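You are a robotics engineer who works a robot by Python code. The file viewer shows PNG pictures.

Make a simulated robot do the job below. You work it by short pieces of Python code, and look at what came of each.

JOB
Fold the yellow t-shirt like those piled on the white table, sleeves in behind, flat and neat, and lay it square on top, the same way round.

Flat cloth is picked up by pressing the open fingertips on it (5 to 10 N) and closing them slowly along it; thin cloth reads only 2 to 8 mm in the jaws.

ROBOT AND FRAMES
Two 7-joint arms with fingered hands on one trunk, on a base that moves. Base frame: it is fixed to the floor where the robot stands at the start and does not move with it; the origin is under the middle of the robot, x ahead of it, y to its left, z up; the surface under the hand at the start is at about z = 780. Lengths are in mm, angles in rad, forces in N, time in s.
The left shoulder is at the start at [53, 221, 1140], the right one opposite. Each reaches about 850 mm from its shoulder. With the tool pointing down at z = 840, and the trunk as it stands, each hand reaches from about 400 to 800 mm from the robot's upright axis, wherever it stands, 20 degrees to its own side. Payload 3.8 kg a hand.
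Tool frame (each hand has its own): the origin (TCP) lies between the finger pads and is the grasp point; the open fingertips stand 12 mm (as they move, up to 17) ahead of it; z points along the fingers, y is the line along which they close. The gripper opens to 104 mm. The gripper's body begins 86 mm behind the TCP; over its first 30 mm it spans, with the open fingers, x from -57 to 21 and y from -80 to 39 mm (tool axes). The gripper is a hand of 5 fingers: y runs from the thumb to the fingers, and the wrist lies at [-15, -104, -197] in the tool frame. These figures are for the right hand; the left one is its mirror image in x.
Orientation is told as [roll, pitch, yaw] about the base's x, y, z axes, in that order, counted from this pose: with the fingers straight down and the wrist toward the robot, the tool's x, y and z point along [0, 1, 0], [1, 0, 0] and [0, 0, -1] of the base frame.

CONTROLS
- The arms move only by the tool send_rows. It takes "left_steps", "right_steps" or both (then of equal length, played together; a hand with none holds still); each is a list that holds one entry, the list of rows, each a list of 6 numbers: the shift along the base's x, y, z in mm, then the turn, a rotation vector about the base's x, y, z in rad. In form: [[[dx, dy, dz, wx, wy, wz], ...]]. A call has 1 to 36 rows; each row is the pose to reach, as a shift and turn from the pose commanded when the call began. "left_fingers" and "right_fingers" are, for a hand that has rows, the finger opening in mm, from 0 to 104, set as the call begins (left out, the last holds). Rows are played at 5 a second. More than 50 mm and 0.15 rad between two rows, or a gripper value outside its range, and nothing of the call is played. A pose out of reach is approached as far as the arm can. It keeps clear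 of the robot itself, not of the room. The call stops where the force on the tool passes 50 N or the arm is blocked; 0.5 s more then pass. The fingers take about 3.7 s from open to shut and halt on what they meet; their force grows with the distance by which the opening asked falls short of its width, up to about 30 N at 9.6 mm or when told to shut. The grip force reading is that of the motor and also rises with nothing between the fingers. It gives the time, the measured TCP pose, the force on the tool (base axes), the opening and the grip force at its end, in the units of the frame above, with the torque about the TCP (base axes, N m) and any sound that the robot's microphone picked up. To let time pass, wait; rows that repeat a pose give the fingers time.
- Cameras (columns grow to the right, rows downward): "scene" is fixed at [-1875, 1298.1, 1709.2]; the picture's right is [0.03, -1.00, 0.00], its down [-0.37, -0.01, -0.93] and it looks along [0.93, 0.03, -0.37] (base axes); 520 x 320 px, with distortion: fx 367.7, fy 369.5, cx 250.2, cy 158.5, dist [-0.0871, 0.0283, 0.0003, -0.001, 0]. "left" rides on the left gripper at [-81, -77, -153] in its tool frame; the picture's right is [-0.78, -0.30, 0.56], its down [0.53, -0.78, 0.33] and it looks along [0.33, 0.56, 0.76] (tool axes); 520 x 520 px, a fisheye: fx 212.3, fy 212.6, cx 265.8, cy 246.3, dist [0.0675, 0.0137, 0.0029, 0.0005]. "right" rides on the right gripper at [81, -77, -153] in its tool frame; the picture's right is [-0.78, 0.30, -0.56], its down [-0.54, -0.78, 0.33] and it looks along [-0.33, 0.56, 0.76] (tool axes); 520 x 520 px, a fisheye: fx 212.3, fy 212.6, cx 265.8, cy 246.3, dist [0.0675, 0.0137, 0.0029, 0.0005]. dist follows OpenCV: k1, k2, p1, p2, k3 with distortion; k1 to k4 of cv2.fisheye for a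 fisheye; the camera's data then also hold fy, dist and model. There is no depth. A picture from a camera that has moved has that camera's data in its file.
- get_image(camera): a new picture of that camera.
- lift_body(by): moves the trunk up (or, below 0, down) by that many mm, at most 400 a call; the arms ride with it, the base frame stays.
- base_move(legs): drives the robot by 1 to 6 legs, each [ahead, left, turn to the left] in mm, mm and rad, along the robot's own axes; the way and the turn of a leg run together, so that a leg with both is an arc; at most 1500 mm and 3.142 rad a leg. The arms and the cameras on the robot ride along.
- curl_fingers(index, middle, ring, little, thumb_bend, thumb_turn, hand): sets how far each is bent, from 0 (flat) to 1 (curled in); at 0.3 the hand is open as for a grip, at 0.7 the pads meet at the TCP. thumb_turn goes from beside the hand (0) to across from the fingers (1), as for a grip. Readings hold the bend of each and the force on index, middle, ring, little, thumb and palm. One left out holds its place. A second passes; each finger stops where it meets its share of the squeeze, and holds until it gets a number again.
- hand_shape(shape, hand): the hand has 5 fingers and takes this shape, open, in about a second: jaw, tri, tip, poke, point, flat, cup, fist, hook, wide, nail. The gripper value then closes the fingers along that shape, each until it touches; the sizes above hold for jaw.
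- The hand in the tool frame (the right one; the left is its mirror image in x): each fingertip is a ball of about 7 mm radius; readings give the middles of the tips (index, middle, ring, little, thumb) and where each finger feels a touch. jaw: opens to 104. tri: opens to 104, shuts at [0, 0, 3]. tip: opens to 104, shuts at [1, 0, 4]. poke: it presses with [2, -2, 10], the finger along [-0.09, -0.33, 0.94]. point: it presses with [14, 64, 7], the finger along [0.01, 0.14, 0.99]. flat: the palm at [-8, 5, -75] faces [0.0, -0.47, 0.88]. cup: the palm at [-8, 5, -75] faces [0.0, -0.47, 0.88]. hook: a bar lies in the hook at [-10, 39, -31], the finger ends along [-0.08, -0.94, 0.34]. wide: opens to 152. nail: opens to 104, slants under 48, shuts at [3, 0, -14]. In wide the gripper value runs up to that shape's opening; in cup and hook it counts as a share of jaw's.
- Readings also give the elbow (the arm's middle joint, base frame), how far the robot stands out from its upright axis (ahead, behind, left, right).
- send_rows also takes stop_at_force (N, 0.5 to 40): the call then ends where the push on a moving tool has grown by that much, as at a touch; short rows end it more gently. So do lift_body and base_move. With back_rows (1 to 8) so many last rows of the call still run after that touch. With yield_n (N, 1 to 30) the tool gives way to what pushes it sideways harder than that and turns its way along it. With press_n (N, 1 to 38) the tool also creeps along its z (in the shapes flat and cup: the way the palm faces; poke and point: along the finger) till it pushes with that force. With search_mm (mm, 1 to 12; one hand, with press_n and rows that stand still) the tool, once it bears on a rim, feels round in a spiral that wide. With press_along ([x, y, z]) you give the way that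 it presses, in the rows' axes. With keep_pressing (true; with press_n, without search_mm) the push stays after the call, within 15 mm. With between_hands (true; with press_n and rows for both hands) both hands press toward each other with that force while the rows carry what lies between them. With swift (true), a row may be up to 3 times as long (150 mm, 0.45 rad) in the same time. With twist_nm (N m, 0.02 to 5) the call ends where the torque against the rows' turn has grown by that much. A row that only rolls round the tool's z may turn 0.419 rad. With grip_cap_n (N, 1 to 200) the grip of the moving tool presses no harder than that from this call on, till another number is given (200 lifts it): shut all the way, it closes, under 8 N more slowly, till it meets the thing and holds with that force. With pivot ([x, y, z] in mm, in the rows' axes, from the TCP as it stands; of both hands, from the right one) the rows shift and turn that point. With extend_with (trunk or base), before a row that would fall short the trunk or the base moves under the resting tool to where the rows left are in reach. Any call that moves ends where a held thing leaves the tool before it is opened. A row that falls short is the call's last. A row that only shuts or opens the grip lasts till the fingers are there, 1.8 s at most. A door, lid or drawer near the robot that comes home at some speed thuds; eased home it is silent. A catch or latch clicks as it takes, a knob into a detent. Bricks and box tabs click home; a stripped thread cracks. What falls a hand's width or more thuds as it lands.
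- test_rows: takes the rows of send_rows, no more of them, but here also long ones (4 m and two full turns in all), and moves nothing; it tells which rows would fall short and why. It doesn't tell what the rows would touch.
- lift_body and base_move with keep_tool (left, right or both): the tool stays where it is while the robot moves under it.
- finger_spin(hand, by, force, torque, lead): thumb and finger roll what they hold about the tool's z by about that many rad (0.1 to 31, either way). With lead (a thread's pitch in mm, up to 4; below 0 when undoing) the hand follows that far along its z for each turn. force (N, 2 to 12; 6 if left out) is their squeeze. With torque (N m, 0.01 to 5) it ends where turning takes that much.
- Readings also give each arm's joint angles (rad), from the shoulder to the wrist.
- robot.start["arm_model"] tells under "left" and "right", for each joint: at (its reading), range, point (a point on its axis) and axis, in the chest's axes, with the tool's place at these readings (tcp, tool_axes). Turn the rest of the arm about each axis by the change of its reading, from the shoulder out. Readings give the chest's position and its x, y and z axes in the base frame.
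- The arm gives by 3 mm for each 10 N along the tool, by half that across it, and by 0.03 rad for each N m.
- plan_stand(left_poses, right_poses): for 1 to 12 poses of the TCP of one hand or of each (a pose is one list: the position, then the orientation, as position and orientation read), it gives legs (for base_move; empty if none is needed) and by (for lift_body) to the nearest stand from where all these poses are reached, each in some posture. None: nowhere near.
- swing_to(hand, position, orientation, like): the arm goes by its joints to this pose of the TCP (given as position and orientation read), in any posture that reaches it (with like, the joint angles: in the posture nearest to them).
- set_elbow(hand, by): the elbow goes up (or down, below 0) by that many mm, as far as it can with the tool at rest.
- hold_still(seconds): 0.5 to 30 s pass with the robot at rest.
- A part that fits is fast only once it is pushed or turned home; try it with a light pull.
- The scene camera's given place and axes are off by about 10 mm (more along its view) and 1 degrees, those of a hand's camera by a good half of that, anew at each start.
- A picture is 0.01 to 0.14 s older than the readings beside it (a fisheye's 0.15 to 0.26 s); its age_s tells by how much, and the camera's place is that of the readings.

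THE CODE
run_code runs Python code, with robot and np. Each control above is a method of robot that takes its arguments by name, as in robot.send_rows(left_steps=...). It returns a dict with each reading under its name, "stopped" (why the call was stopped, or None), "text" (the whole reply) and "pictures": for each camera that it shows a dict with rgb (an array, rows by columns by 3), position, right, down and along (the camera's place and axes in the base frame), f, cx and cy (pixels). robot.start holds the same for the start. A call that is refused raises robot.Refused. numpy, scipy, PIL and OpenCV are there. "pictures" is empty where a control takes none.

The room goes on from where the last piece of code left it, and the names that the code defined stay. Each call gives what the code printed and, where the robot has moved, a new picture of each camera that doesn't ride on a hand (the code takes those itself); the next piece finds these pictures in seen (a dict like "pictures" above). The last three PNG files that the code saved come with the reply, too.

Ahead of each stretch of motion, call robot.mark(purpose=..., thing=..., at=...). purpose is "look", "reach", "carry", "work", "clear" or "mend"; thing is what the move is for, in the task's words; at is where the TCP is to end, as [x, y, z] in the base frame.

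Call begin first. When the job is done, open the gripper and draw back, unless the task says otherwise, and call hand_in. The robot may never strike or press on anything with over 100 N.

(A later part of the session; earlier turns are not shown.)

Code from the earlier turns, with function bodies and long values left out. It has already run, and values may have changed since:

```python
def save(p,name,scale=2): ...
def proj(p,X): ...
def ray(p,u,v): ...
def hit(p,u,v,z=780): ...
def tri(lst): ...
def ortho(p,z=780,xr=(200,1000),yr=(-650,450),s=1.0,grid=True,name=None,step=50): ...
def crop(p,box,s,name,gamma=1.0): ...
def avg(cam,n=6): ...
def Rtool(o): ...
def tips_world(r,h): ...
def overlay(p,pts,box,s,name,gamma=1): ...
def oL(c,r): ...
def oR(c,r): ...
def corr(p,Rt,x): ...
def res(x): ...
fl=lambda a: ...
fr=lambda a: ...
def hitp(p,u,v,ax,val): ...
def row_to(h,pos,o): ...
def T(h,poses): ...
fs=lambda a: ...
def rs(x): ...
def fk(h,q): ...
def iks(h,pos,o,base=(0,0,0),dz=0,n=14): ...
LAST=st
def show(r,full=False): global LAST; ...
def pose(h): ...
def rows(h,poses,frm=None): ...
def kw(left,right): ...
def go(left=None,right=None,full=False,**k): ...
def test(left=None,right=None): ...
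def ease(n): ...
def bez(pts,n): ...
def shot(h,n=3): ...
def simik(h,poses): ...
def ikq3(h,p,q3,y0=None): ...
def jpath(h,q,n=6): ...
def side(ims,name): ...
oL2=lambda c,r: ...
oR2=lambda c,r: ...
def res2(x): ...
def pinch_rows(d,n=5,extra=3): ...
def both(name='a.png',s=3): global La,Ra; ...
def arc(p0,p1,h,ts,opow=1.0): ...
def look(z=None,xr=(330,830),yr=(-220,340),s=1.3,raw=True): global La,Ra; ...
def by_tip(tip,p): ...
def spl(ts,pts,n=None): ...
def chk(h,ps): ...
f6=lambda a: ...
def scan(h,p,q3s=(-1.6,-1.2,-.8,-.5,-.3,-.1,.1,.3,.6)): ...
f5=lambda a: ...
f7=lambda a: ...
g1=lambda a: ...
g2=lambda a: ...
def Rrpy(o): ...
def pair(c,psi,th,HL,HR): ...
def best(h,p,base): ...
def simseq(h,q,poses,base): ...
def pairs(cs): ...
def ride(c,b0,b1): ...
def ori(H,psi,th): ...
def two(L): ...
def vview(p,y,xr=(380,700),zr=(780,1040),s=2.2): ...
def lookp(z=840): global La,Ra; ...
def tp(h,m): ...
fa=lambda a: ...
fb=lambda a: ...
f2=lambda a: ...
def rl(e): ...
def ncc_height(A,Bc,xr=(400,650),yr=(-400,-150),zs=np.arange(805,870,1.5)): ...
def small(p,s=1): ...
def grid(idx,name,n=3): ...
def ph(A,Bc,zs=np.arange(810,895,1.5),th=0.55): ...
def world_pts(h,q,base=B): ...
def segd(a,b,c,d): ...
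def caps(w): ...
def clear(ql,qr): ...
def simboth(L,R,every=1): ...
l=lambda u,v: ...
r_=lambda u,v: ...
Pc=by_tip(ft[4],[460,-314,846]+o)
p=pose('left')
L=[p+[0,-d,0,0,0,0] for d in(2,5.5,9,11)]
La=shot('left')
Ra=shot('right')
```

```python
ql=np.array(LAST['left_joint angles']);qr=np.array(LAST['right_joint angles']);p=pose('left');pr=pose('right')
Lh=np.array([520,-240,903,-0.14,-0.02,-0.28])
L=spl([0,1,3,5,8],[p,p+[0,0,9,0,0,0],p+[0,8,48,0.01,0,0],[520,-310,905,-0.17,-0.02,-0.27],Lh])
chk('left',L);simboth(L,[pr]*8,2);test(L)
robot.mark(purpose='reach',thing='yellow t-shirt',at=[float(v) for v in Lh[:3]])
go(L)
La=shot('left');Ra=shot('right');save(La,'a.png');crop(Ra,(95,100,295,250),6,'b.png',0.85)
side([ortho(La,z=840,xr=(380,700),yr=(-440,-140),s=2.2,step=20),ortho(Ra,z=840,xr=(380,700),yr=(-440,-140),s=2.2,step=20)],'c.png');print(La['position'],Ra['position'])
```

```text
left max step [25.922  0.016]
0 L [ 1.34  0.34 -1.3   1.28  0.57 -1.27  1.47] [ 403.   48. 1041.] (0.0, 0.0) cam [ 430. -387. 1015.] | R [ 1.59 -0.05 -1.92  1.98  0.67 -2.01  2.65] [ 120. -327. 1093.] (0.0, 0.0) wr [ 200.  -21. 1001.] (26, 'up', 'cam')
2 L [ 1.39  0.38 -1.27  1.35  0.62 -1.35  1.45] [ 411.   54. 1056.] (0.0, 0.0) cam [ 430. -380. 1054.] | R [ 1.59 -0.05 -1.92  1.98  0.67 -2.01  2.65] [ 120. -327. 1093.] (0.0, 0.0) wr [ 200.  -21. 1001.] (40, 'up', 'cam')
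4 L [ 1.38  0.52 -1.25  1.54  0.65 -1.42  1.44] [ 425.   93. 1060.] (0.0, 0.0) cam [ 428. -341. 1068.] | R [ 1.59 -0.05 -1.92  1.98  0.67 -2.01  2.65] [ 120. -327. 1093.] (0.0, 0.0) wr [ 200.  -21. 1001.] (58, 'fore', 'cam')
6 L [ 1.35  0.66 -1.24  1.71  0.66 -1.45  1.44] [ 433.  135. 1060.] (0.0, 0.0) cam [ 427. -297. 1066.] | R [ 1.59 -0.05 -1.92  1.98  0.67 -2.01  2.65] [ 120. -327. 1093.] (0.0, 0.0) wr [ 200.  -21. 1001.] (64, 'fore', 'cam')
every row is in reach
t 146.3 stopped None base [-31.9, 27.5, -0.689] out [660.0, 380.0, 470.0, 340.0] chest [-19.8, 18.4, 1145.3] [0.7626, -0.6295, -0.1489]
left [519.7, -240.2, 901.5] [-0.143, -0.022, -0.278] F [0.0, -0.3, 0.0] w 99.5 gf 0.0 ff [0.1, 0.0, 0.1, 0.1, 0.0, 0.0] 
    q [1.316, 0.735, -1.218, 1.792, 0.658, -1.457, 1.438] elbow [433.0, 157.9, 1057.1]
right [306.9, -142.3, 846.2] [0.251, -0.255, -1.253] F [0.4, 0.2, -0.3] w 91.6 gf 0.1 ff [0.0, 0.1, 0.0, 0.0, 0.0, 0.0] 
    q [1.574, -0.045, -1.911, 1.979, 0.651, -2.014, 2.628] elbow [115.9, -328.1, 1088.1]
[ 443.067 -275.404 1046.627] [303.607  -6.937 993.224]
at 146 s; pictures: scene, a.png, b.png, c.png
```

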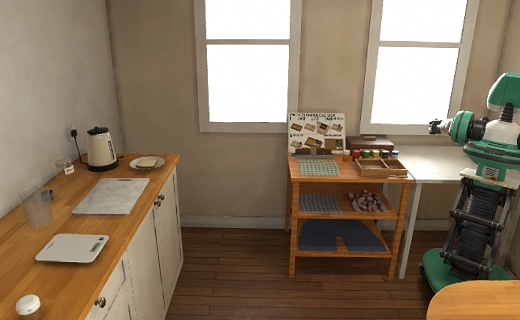

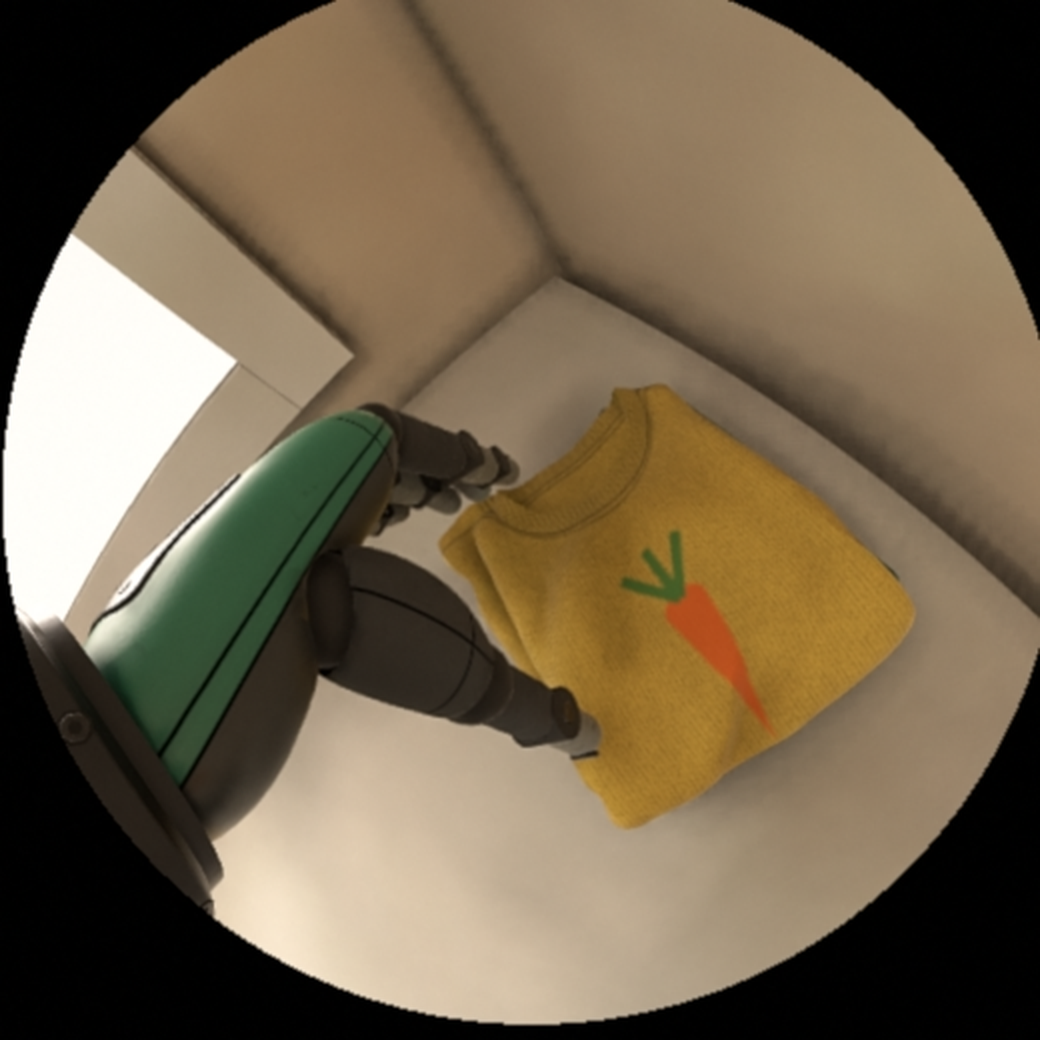

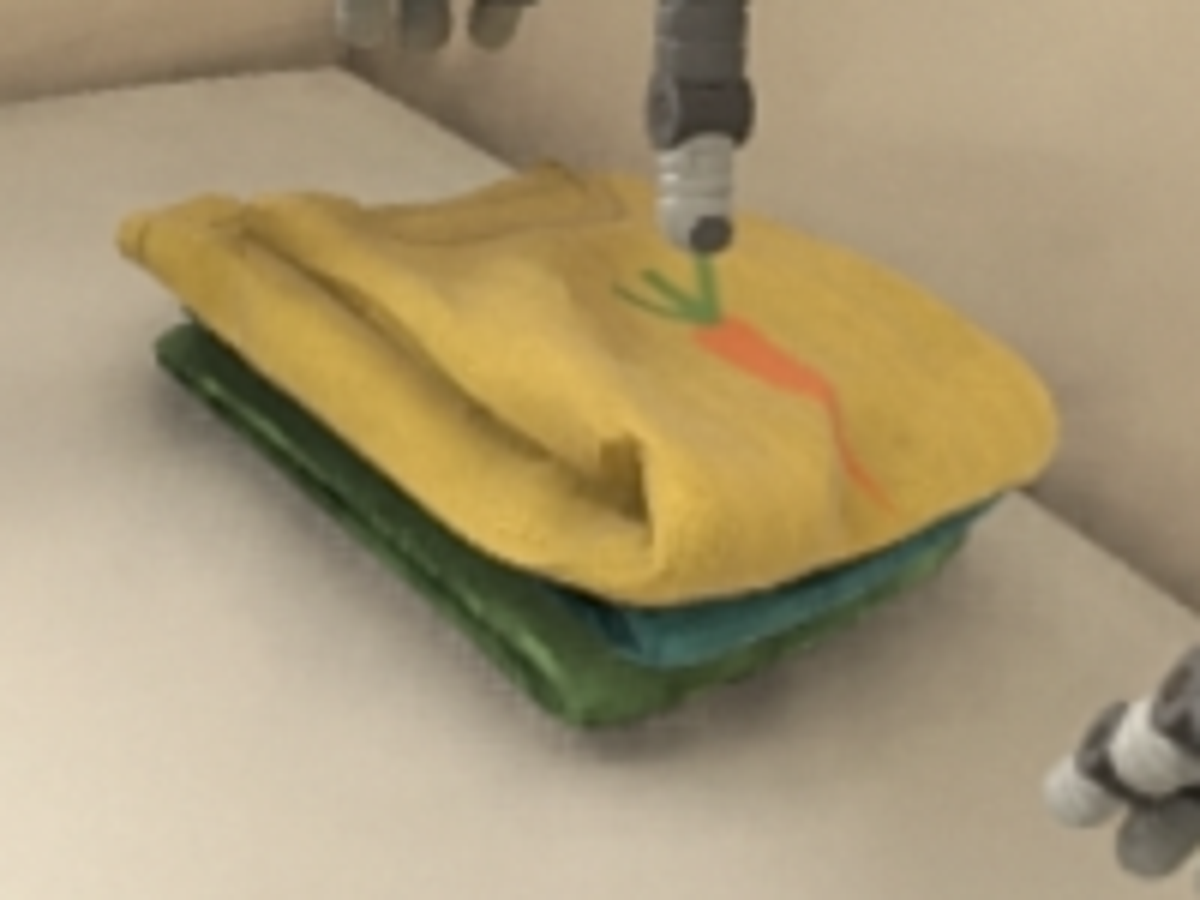

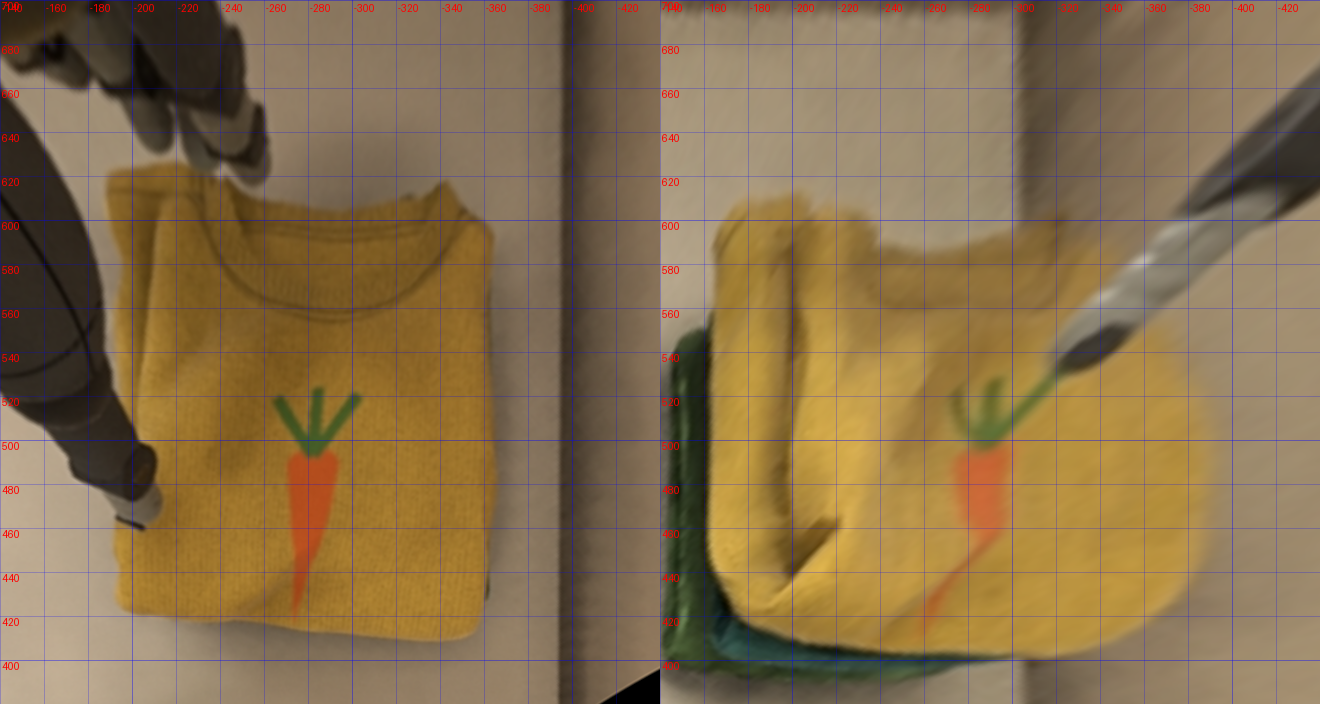

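```python
L2,R2=La,Ra
r_=lambda u,v:(R2,95+u/6-0.5,100+v/6-0.5)
l=lambda u,v:(L2,u/2-0.25,v/2-0.25)
for n,a,b in[('carrot top wall',l(699,585),r_(738,317)),('carrot top left',l(666,613),r_(695,340)),('leaf left',l(624,581),r_(617,289)),('leaf mid',l(646,551),r_(647,273)),('collar tip',l(614,390),r_(548,162)),('carrot tip',l(773,735),r_(893,513)),('hem corner',l(440,545),r_(120,235))]:
    X,e=tri([a,b]);print(n,X.round(1),e)
for z in(845,855,865):print(z,'loop top R',hit(*r_(635,435),z).round(),'L edge',hit(*l(590,775),z).round(),hit(*l(575,760),z).round())
ph(L2,R2,th=0.5)
print(tips_world(LAST,'left').round(1))
```

```text
carrot top wall [ 491.2 -292.3  843.7] [0.9, 0.9]
carrot top left [ 490.9 -272.6  841.2] [0.7, 0.7]
leaf left [ 516.5 -267.2  844.4] [0.5, 0.5]
leaf mid [ 521.4 -285.1  843.8] [0.0, 0.0]
collar tip [ 625.9 -345.2  828.2] [0.6, 0.6]
carrot tip [ 417.1 -273.1  831.2] [0.0, 0.0]
hem corner [ 629.2 -184.6  825.5] [1.2, 1.2]
845 loop top R [ 459. -216.  845.] L edge [ 453. -198.  845.] [ 463. -196.  845.]
855 loop top R [ 448. -202.  855.] L edge [ 452. -202.  855.] [ 462. -200.  855.]
865 loop top R [ 438. -188.  865.] L edge [ 452. -206.  865.] [ 461. -204.  865.]
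       -185 -200 -215 -230 -245 -260 -275 -290 -305 -320 -335 -350 -365 -380
620       .  865    .    .    .    .    .    .    .    .    .    .    .    .
600       .  835    .  876    .  826  826  828  829  829    .    .    .    .
580       .  837  837  876    .    .    .    .    .    .  831    .    .    .
560     823  855  838  820    .    .    .  843  841    .    .    .    .    .
540     820  850  885  843    .    .  844  844  873  871    .    .    .    .
520     849  849    .  844    .  843  843  844    .    .    .    .    .    .
500       .    .    .    .  843  843  843  844  847  862    .    .  832    .
480       .    .  832    .  843  841  843  843  844    .    .  853  853    .
460       .    .    .    .    .  843  843  844    .    .    .  853  853    .
440       .    .    .    .  844  841  843  843    .    .    .  853    .    .
420       .    .  823  825  825  825  826  828  829  831  831  832    .    .
[[ 573.3 -262.   900.9]
 [ 579.4 -246.2  897. ]
 [ 584.8 -230.9  899.1]
 [ 586.5 -211.7  915.8]
 [ 462.2 -223.2  899.5]]
at 146 s; pictures: none, as the robot has not moved
```

```python
p=pose('left');ft=np.array(LAST['left_fingertips'])
o=[-0.12,-0.01,-0.28]
Pc=by_tip(ft[4],[450,-217,850]+o);print((Pc[:3]+ft@Rtool(Pc[3:]).T).round(1))
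L=bez([p,np.r_[Pc[:2],880,o],Pc],4)
robot.mark(purpose='work',thing='yellow t-shirt',at=[float(v) for v in Pc[:3]-[0,0,12]])
go(L)
p=pose('left')
go([p+[0,0,-d,0,0,0] for d in(4,8,11,14,17,19)],None,stop_at_force=5)
print(tips_world(LAST,'left').round(1),LAST['left_wrist_torque'])
La=shot('left');Ra=shot('right');save(La,'a.png');crop(Ra,(95,100,295,250),6,'b.png',0.85)
```

```text
[[ 561.1 -256.   849.9]
 [ 567.1 -240.2  846.3]
 [ 572.6 -224.9  848.7]
 [ 574.4 -206.2  865.9]
 [ 450.  -217.   850. ]]
t 147.5 stopped None base [-31.9, 27.4, -0.689] out [650.0, 380.0, 470.0, 340.0] chest [-19.9, 17.7, 1144.4] [0.7625, -0.6293, -0.1503]
left [507.2, -234.9, 851.9] [-0.119, -0.014, -0.277] F [0.0, 0.0, 0.3] w 99.5 gf 0.1 ff [0.1, 0.0, 0.1, 0.1, 0.1, 0.0] 
    q [1.265, 0.733, -1.292, 1.794, 0.595, -1.415, 1.497] elbow [428.1, 160.0, 1042.0]
right [307.0, -142.5, 846.2] [0.251, -0.255, -1.253] F [0.9, 0.2, 0.0] w 91.6 gf 0.0 ff [0.1, 0.0, 0.0, 0.0, 0.1, 0.1] 
    q [1.576, -0.045, -1.908, 1.983, 0.653, -2.018, 2.628] elbow [116.8, -327.9, 1087.0]
t 149.2 stopped stopped in row 6 (left hand): the force on the tool changed by as much as was asked; the commanded pose now lies on the row's line, as far along as the tool got base [-31.9, 27.4, -0.689] out [650.0, 380.0, 470.0, 340.0] chest [-20.4, 18.0, 1144.4] [0.7625, -0.6294, -0.1498]
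left [508.2, -235.4, 841.0] [-0.119, -0.017, -0.277] F [-0.5, 0.0, 3.0] w 99.0 gf 0.1 ff [0.1, 0.0, 0.0, 0.0, 0.0, 0.0] 
    q [1.244, 0.728, -1.295, 1.78, 0.571, -1.396, 1.504] elbow [426.9, 159.9, 1037.0]
right [306.6, -142.3, 846.3] [0.251, -0.255, -1.253] F [0.3, 0.2, 0.0] w 91.6 gf 0.2 ff [0.0, 0.1, 0.1, 0.1, 0.0, 0.1] 
    q [1.576, -0.045, -1.908, 1.983, 0.653, -2.018, 2.628] elbow [116.8, -327.9, 1087.0]
[[ 559.5 -257.1  838.8]
 [ 567.9 -241.2  836.5]
 [ 573.3 -225.9  838.9]
 [ 574.9 -207.2  856.1]
 [ 450.7 -218.4  839.3]] [-0.01, -0.07, 0.03]
at 149 s; pictures: scene, a.png, b.png
```

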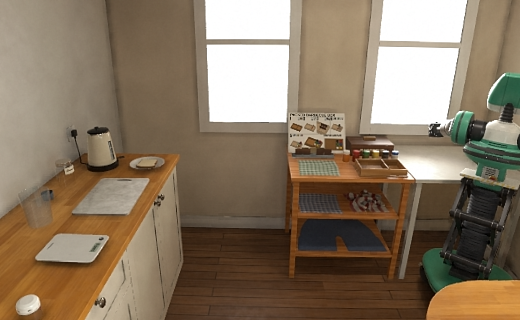

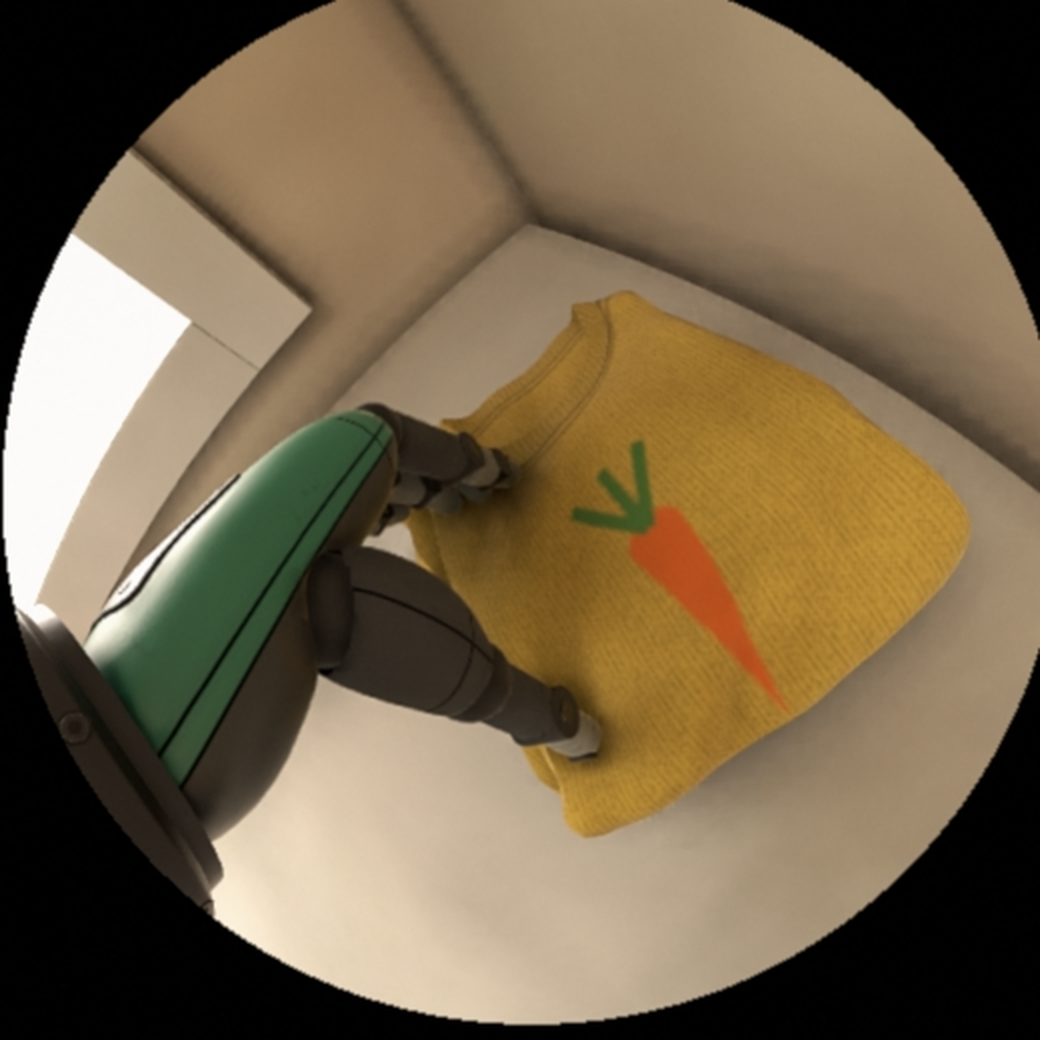

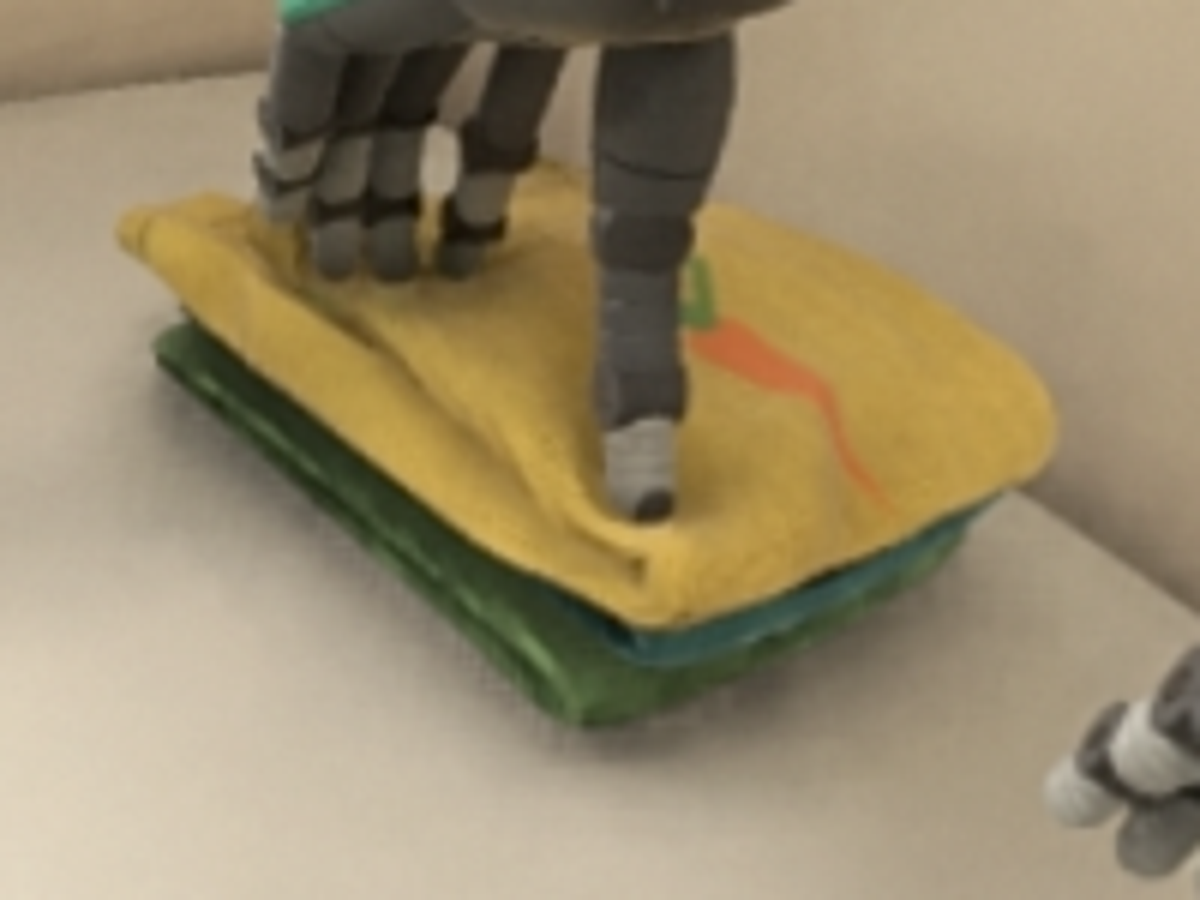

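```python
ql=np.array(LAST['left_joint angles']);qr=np.array(LAST['right_joint angles']);p=pose('left');pr=pose('right')
Lh=np.array([505,-180,975,-0.12,-0.02,-0.33])
L=spl([0,1,3,8],[p,p+[0,0,8,0,0,0],p+[0,5,48,0,0,0],Lh])
chk('left',L);simboth(L,[pr]*8,2);test(L)
robot.mark(purpose='clear',thing='yellow t-shirt',at=[float(v) for v in Lh[:3]])
go(L)
La=shot('left');Ra=shot('right');save(La,'a.png');crop(Ra,(95,100,295,250),6,'b.png',0.85)
side([ortho(La,z=840,xr=(380,700),yr=(-440,-140),s=2.2,step=20),ortho(Ra,z=840,xr=(380,700),yr=(-440,-140),s=2.2,step=20)],'c.png');print(La['position'],Ra['position'])
```

```text
left max step [22.212  0.017]
0 L [ 1.25  0.73 -1.29  1.79  0.58 -1.41  1.5 ] [ 428.  160. 1040.] (0.0, 0.0) cam [ 414. -273. 1009.] | R [ 1.59 -0.05 -1.92  1.98  0.68 -2.01  2.65] [ 120. -327. 1093.] (0.0, 0.0) wr [ 200.  -21. 1001.] (38, 'fore', 'cam')
2 L [ 1.31  0.75 -1.25  1.84  0.65 -1.48  1.47] [ 433.  164. 1055.] (0.0, 0.0) cam [ 414. -268. 1049.] | R [ 1.59 -0.05 -1.92  1.98  0.68 -2.01  2.65] [ 120. -327. 1093.] (0.0, 0.0) wr [ 200.  -21. 1001.] (54, 'fore', 'cam')
4 L [ 1.35  0.8  -1.2   1.9   0.72 -1.53  1.43] [ 436.  175. 1068.] (0.0, 0.0) cam [ 413. -255. 1086.] | R [ 1.59 -0.05 -1.92  1.98  0.68 -2.01  2.65] [ 120. -327. 1093.] (0.0, 0.0) wr [ 200.  -21. 1001.] (73, 'fore', 'cam')
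6 L [ 1.38  0.88 -1.15  1.98  0.8  -1.56  1.39] [ 438.  197. 1082.] (0.0, 0.0) cam [ 411. -229. 1119.] | R [ 1.59 -0.05 -1.92  1.98  0.68 -2.01  2.65] [ 120. -327. 1093.] (0.0, 0.0) wr [ 200.  -21. 1001.] (93, 'fore', 'cam')
every row is in reach
t 151.4 stopped None base [-31.9, 27.4, -0.689] out [610.0, 380.0, 520.0, 340.0] chest [-19.7, 17.5, 1144.2] [0.7624, -0.6293, -0.1508]
left [504.3, -179.8, 973.5] [-0.124, -0.014, -0.326] F [0.1, -0.2, -0.5] w 97.3 gf 0.1 ff [0.0, 0.1, 0.1, 0.0, 0.0, 0.0] 
    q [1.386, 0.929, -1.11, 2.028, 0.843, -1.576, 1.36] elbow [435.9, 211.0, 1086.0]
right [307.0, -142.8, 846.0] [0.251, -0.253, -1.253] F [0.6, 0.0, 0.3] w 91.6 gf 0.1 ff [0.0, 0.1, 0.1, 0.0, 0.0, 0.1] 
    q [1.576, -0.045, -1.908, 1.983, 0.653, -2.018, 2.628] elbow [116.8, -327.9, 1087.0]
[ 426.553 -214.372 1118.058] [303.61   -7.045 993.249]
at 152 s; pictures: scene, a.png, b.png, c.png
```

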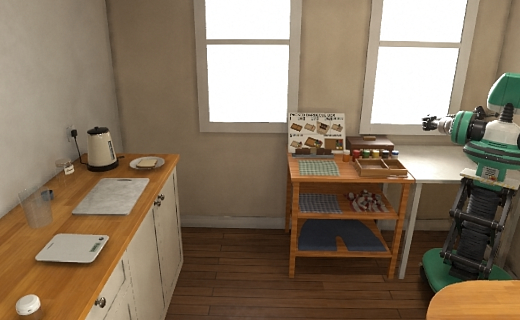

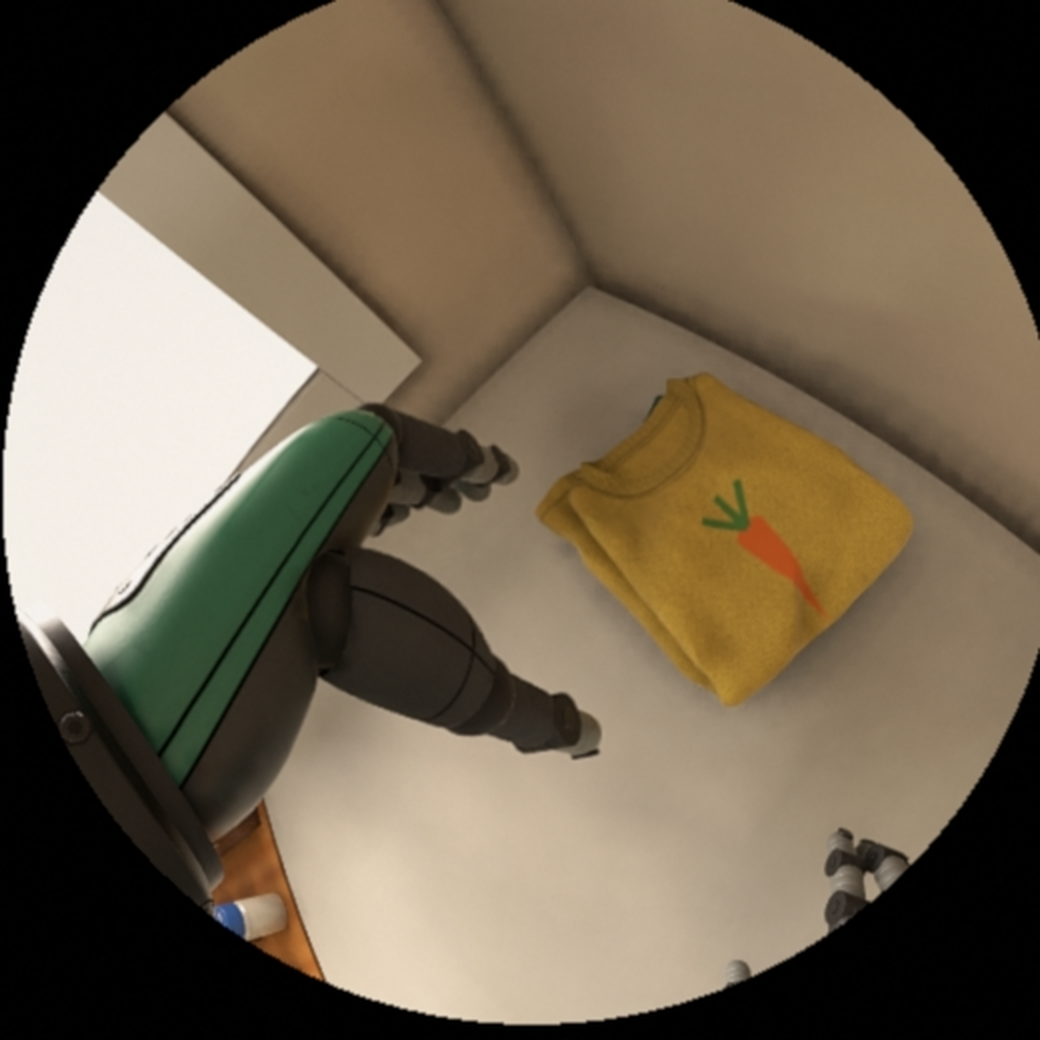

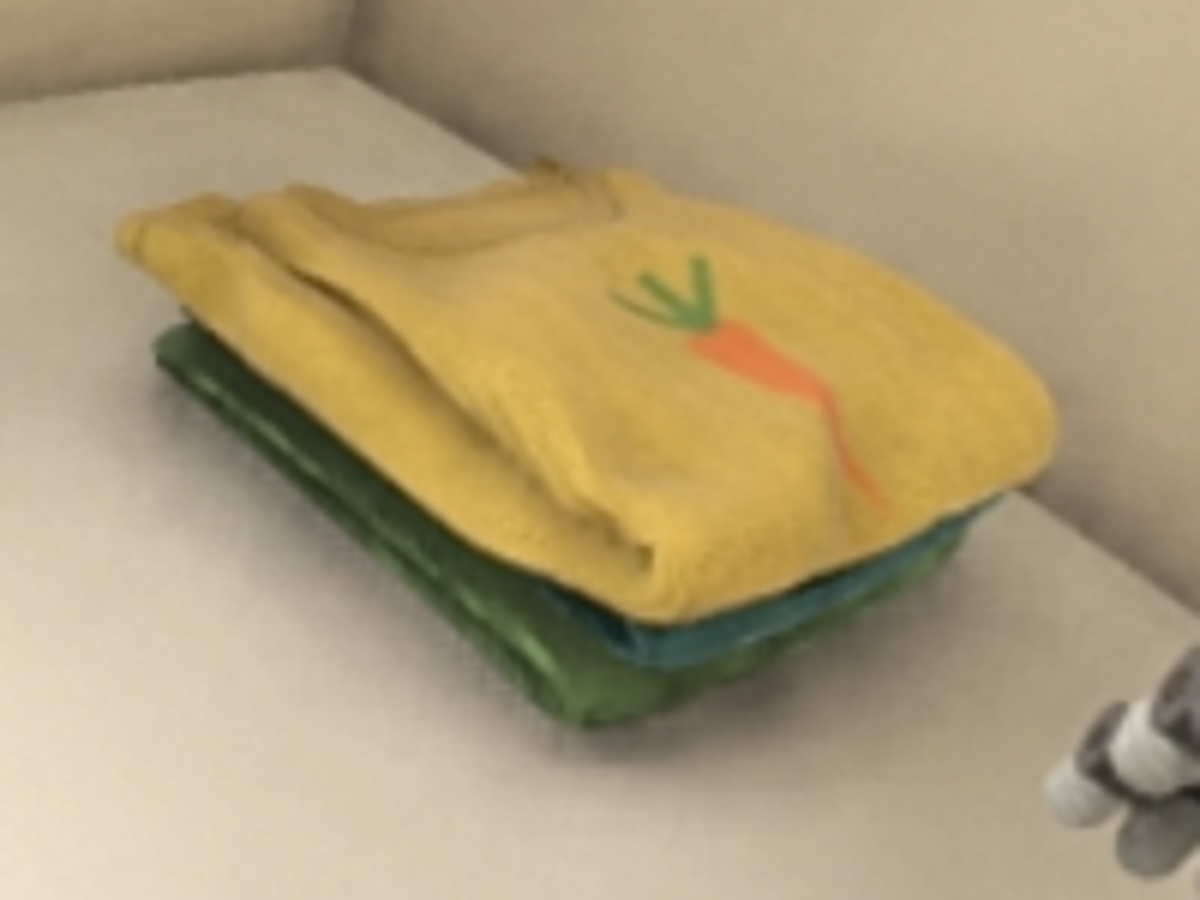

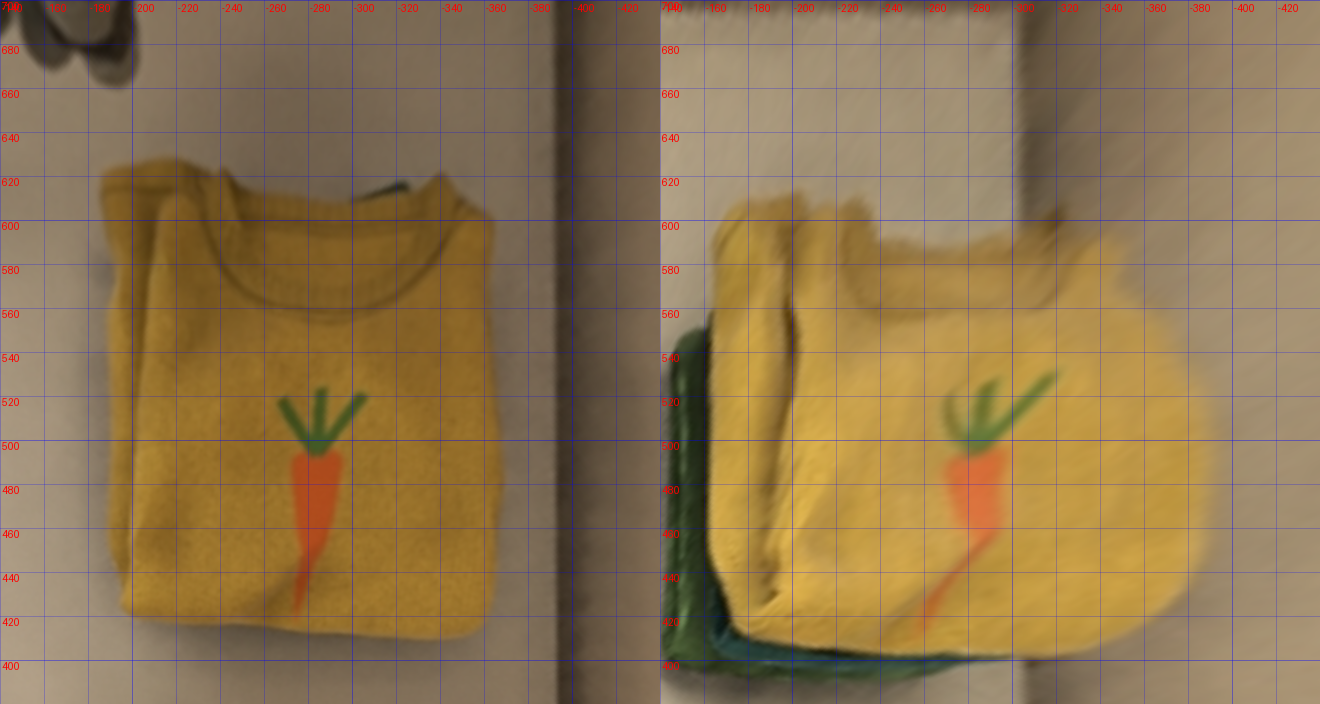

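```python
ql=np.array(LAST['left_joint angles']);qr=np.array(LAST['right_joint angles']);p=pose('left');pr=pose('right')
W=66;ft=np.array([[-6,W/2+6,4],[10.5,W/2+7,4.5],[27,W/2+7,1],[43,W/2+7,-14],[0,-W/2-7,3]])
o=[-0.16,0.0,-0.27]
Pc=by_tip(ft[4],[438,-345,852]+o);print(Pc.round(1));print((Pc[:3]+ft@Rtool(Pc[3:]).T).round(1))
L=bez([p,np.r_[Pc[0]+5,Pc[1]+10,935,o],np.r_[Pc[:2],895,o],Pc],9)
chk('left',L);simboth(L+[Pc-[0,0,14,0,0,0]],[pr]*10,1);test(L+[Pc-[0,0,14,0,0,0]])
```

```text
[ 476.7 -355.2  855.    -0.2    0.    -0.3]
[[ 512.5 -371.9  852. ]
 [ 517.8 -356.6  848.8]
 [ 522.3 -340.3  849.7]
 [ 527.1 -322.8  861.9]
 [ 438.  -345.   852. ]]
left max step [40.741  0.016]
0 L [ 1.39  0.82 -1.14  1.94  0.79 -1.58  1.39] [ 439.  178. 1081.] (0.0, 0.0) cam [ 406. -245. 1127.] | R [ 1.59 -0.05 -1.92  1.98  0.67 -2.01  2.65] [ 119. -328. 1091.] (0.0, 0.0) wr [ 200.  -22. 1001.] (92, 'fore', 'cam')
1 L [ 1.4   0.69 -1.18  1.83  0.74 -1.58  1.42] [ 437.  140. 1075.] (0.0, 0.0) cam [ 402. -284. 1116.] | R [ 1.59 -0.05 -1.92  1.98  0.67 -2.01  2.65] [ 119. -328. 1091.] (0.0, 0.0) wr [ 200.  -22. 1001.] (79, 'fore', 'cam')
2 L [ 1.41  0.57 -1.21  1.71  0.7  -1.56  1.45] [ 431.  105. 1069.] (0.0, 0.0) cam [ 398. -321. 1102.] | R [ 1.59 -0.05 -1.92  1.98  0.67 -2.01  2.65] [ 119. -328. 1091.] (0.0, 0.0) wr [ 200.  -22. 1001.] (66, 'fore', 'cam')
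3 L [ 1.41  0.47 -1.24  1.59  0.66 -1.53  1.47] [ 422.   78. 1064.] (0.0, 0.0) cam [ 394. -351. 1087.] | R [ 1.59 -0.05 -1.92  1.98  0.67 -2.01  2.65] [ 119. -328. 1091.] (0.0, 0.0) wr [ 200.  -22. 1001.] (53, 'fore', 'cam')
4 L [ 1.4   0.4  -1.26  1.51  0.63 -1.5   1.48] [ 415.   60. 1059.] (0.0, 0.0) cam [ 391. -371. 1070.] | R [ 1.59 -0.05 -1.92  1.98  0.67 -2.01  2.65] [ 119. -328. 1091.] (0.0, 0.0) wr [ 200.  -22. 1001.] (42, 'fore', 'cam')
5 L [ 1.38  0.36 -1.28  1.46  0.61 -1.46  1.49] [ 409.   51. 1053.] (0.0, 0.0) cam [ 389. -382. 1054.] | R [ 1.59 -0.05 -1.92  1.98  0.67 -2.01  2.65] [ 119. -328. 1091.] (0.0, 0.0) wr [ 200.  -22. 1001.] (33, 'fore', 'cam')
6 L [ 1.36  0.35 -1.3   1.43  0.59 -1.44  1.5 ] [ 405.   47. 1048.] (0.0, 0.0) cam [ 388. -387. 1039.] | R [ 1.59 -0.05 -1.92  1.98  0.67 -2.01  2.65] [ 119. -328. 1091.] (0.0, 0.0) wr [ 200.  -22. 1001.] (27, 'fore', 'cam')
7 L [ 1.35  0.34 -1.31  1.41  0.58 -1.42  1.51] [ 403.   46. 1043.] (0.0, 0.0) cam [ 388. -388. 1027.] | R [ 1.59 -0.05 -1.92  1.98  0.67 -2.01  2.65] [ 119. -328. 1091.] (0.0, 0.0) wr [ 200.  -22. 1001.] (22, 'fore', 'cam')
8 L [ 1.34  0.34 -1.31  1.4   0.57 -1.4   1.52] [ 402.   46. 1040.] (0.0, 0.0) cam [ 388. -388. 1019.] | R [ 1.59 -0.05 -1.92  1.98  0.67 -2.01  2.65] [ 119. -328. 1091.] (0.0, 0.0) wr [ 200.  -22. 1001.] (19, 'fore', 'cam')
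9 L [ 1.32  0.33 -1.33  1.39  0.55 -1.38  1.53] [ 400.   46. 1035.] (0.0, 0.0) cam [ 388. -388. 1005.] | R [ 1.59 -0.05 -1.92  1.98  0.67 -2.01  2.65] [ 119. -328. 1091.] (0.0, 0.0) wr [ 200.  -22. 1001.] (14, 'fore', 'cam')
every row is in reach
at 154 s; pictures: scene
```

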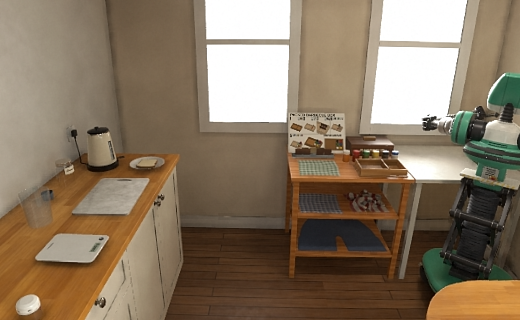

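```python
o=[-0.18,-0.005,-0.28]
Pc=by_tip(ft[4],[438,-343,850]+o);print((Pc[:3]+ft@Rtool(Pc[3:]).T).round(1))
L=bez([p,p+[0,-25,0,0,0,0],np.r_[Pc[0]+5,Pc[1],945,o],np.r_[Pc[:2],895,o],Pc],10)
chk('left',L)
robot.mark(purpose='reach',thing='yellow t-shirt',at=[float(v) for v in Pc[:3]])
go(L,None,left_fingers=W)
p=pose('left')
robot.mark(purpose='work',thing='yellow t-shirt',at=[float(v) for v in p[:3]-[0,0,14]])
go([p+[0,0,-d,0,0,0] for d in(4,8,11,14,17,19)],None,stop_at_force=6)
print(tips_world(LAST,'left').round(1),LAST['left_wrist_torque'])
La=shot('left');Ra=shot('right');save(La,'a.png');crop(Ra,(95,100,295,250),6,'b.png',0.85)
```

```text
[[ 512.2 -370.7  850.5]
 [ 517.7 -355.4  847. ]
 [ 522.3 -339.2  847.5]
 [ 527.4 -321.5  859.4]
 [ 438.  -343.   850. ]]
left max step [37.6    0.015]
t 156.9 stopped None base [-31.9, 27.4, -0.689] out [700.0, 380.0, 370.0, 340.0] chest [-19.9, 17.7, 1144.6] [0.7625, -0.6293, -0.1501]
left [476.9, -353.1, 853.4] [-0.173, -0.009, -0.281] F [0.1, 0.1, 0.4] w 66.8 gf 0.0 ff [0.1, 0.0, 0.0, 0.0, 0.0, 0.1] 
    q [1.33, 0.354, -1.311, 1.424, 0.559, -1.386, 1.518] elbow [402.9, 52.1, 1037.0]
right [307.0, -142.5, 846.1] [0.251, -0.255, -1.253] F [0.5, 0.0, 0.1] w 91.6 gf 0.2 ff [0.0, 0.0, 0.1, 0.0, 0.0, 0.1] 
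    q [1.576, -0.045, -1.909, 1.981, 0.653, -2.016, 2.628] elbow [116.0, -327.9, 1087.0]
t 158.5 stopped stopped in row 6 (left hand): the force on the tool changed by as much as was asked; the commanded pose now lies on the row's line, as far along as the tool got base [-31.8, 27.4, -0.689] out [700.0, 380.0, 370.0, 340.0] chest [-20.3, 18.0, 1144.6] [0.7626, -0.6294, -0.1496]
left [477.1, -353.4, 845.1] [-0.175, -0.01, -0.281] F [0.0, -0.2, 3.0] w 64.5 gf 0.1 ff [0.0, 0.0, 0.0, 0.1, 0.0, 0.0] 
    q [1.312, 0.351, -1.312, 1.414, 0.543, -1.37, 1.522] elbow [402.1, 52.1, 1033.0]
right [306.7, -142.4, 846.2] [0.251, -0.255, -1.253] F [0.4, 0.0, 0.2] w 91.6 gf 0.0 ff [0.1, 0.0, 0.1, 0.0, 0.0, 0.1] 
    q [1.576, -0.045, -1.909, 1.981, 0.653, -2.016, 2.628] elbow [116.0, -327.9, 1087.0]
[[ 514.2 -370.7  842.6]
 [ 518.5 -355.1  839.8]
 [ 522.9 -337.2  841.2]
 [ 529.7 -323.2  850.7]
 [ 436.9 -342.1  842.6]] [0.03, -0.09, 0.01]
at 158 s; pictures: scene, a.png, b.png
```

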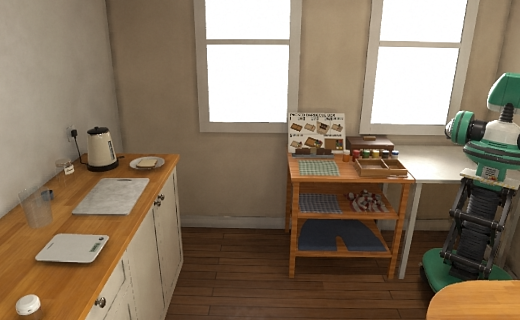

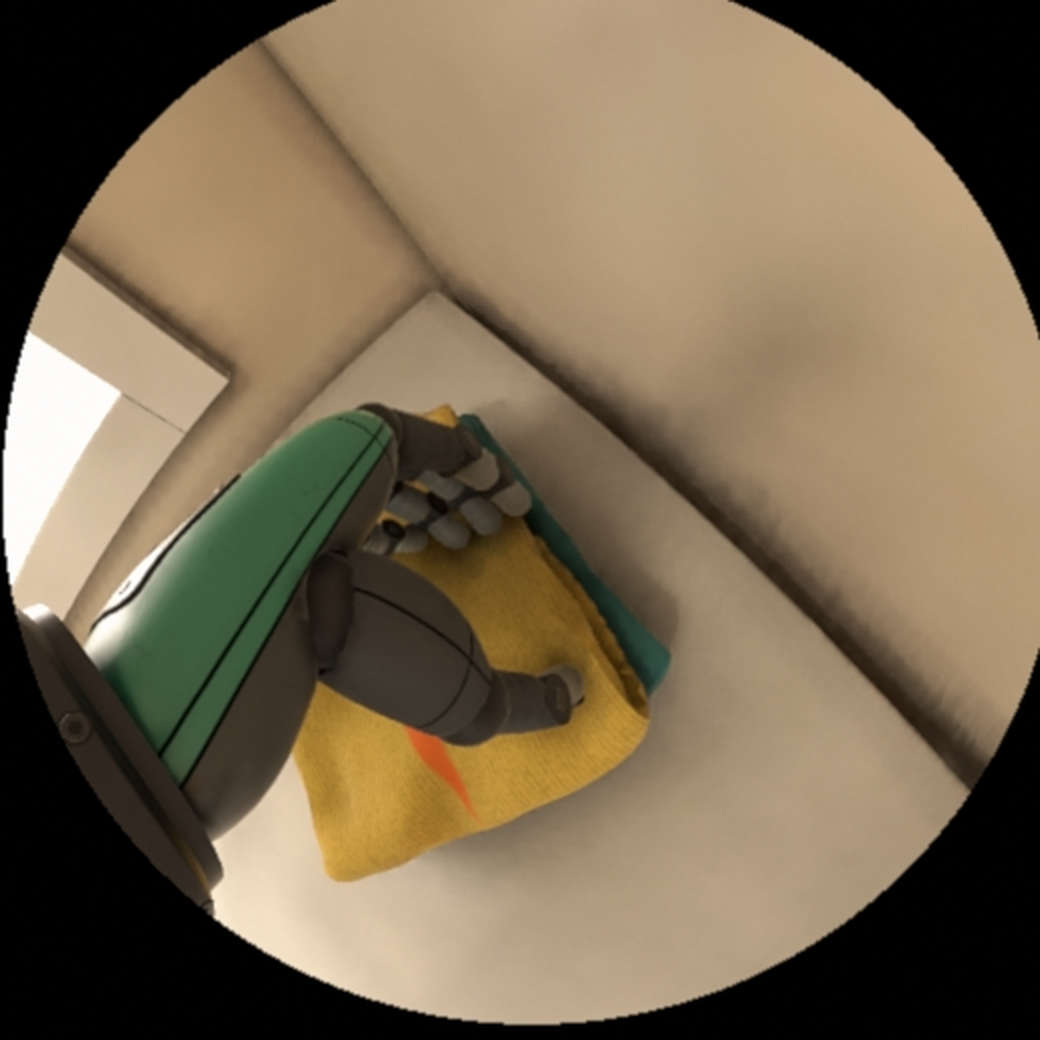

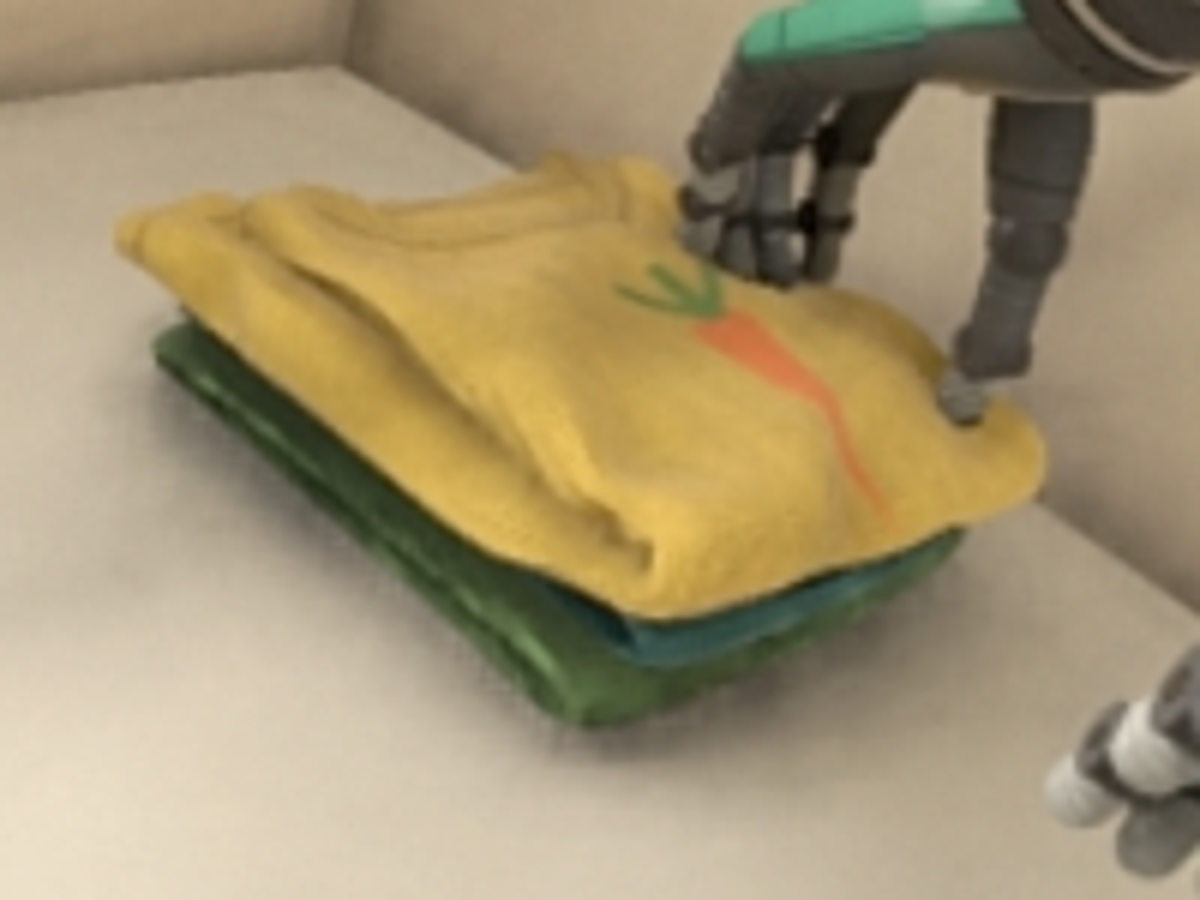

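```python
p=pose('left')
Lh=np.array([505,-180,975,-0.12,-0.02,-0.33])
L=spl([0,1,3,6,10],[p,p+[0,0,9,0,0,0],p+[1,10,52,0,0,0],[490,-272,945,-0.15,-0.015,-0.3],Lh])
chk('left',L)
robot.mark(purpose='clear',thing='yellow t-shirt',at=[float(v) for v in Lh[:3]])
go(L,None,left_fingers=100)
La=shot('left');Ra=shot('right');save(La,'a.png');crop(Ra,(95,100,295,250),6,'b.png',0.85)
side([ortho(La,z=840,xr=(380,700),yr=(-440,-140),s=2.2,step=20),ortho(Ra,z=840,xr=(380,700),yr=(-440,-140),s=2.2,step=20)],'c.png');print(La['position'],Ra['position'])
ph(La,Ra,th=0.5)
```

```text
left max step [32.412  0.013]
t 161.0 stopped None base [-31.9, 27.5, -0.689] out [610.0, 380.0, 520.0, 340.0] chest [-19.8, 18.0, 1144.2] [0.7624, -0.6294, -0.1504]
left [504.4, -179.0, 973.4] [-0.121, -0.017, -0.331] F [0.0, -0.3, -0.3] w 95.8 gf 0.0 ff [0.1, 0.0, 0.0, 0.0, 0.0, 0.1] 
    q [1.381, 0.929, -1.103, 2.03, 0.838, -1.578, 1.351] elbow [436.0, 211.1, 1085.1]
right [306.9, -142.3, 846.3] [0.251, -0.255, -1.253] F [0.5, -0.2, 0.0] w 91.6 gf 0.1 ff [0.0, 0.0, 0.0, 0.1, 0.0, 0.0] 
    q [1.578, -0.045, -1.908, 1.983, 0.653, -2.018, 2.628] elbow [116.8, -327.9, 1086.9]
[ 425.603 -213.724 1117.517] [303.607  -6.937 993.324]
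       -185 -200 -215 -230 -245 -260 -275 -290 -305 -320 -335 -350 -365 -380
620     822    .    .    .    .  829    .    .    .    .    .    .    .    .
600       .  834  835    .    .    .  828  829    .    .    .  834    .    .
580     817  835  835    .  831    .    .    .    .  837  835  835    .    .
560     817  837  838  814    .    .    .    .  843  840  838  841  841    .
540     817  838  840  840    .    .  844  844    .    .    .  840  840    .
520     816  894  838    .    .  841  843  844  849  849    .    .    .    .
500     816  835  835    .    .  840  841  843  847  849    .    .    .  837
480     846  835  844  843    .  840  840  841  843    .    .  852    .  835
460       .    .  840  840  841    .  841  843    .    .    .  852    .    .
440     816  837  838  843  843  831  837  838    .  846    .  849    .    .
420     822  822  825  825  823  822  823  825  826  828  828  828    .    .
at 161 s; pictures: scene, a.png, b.png, c.png
```

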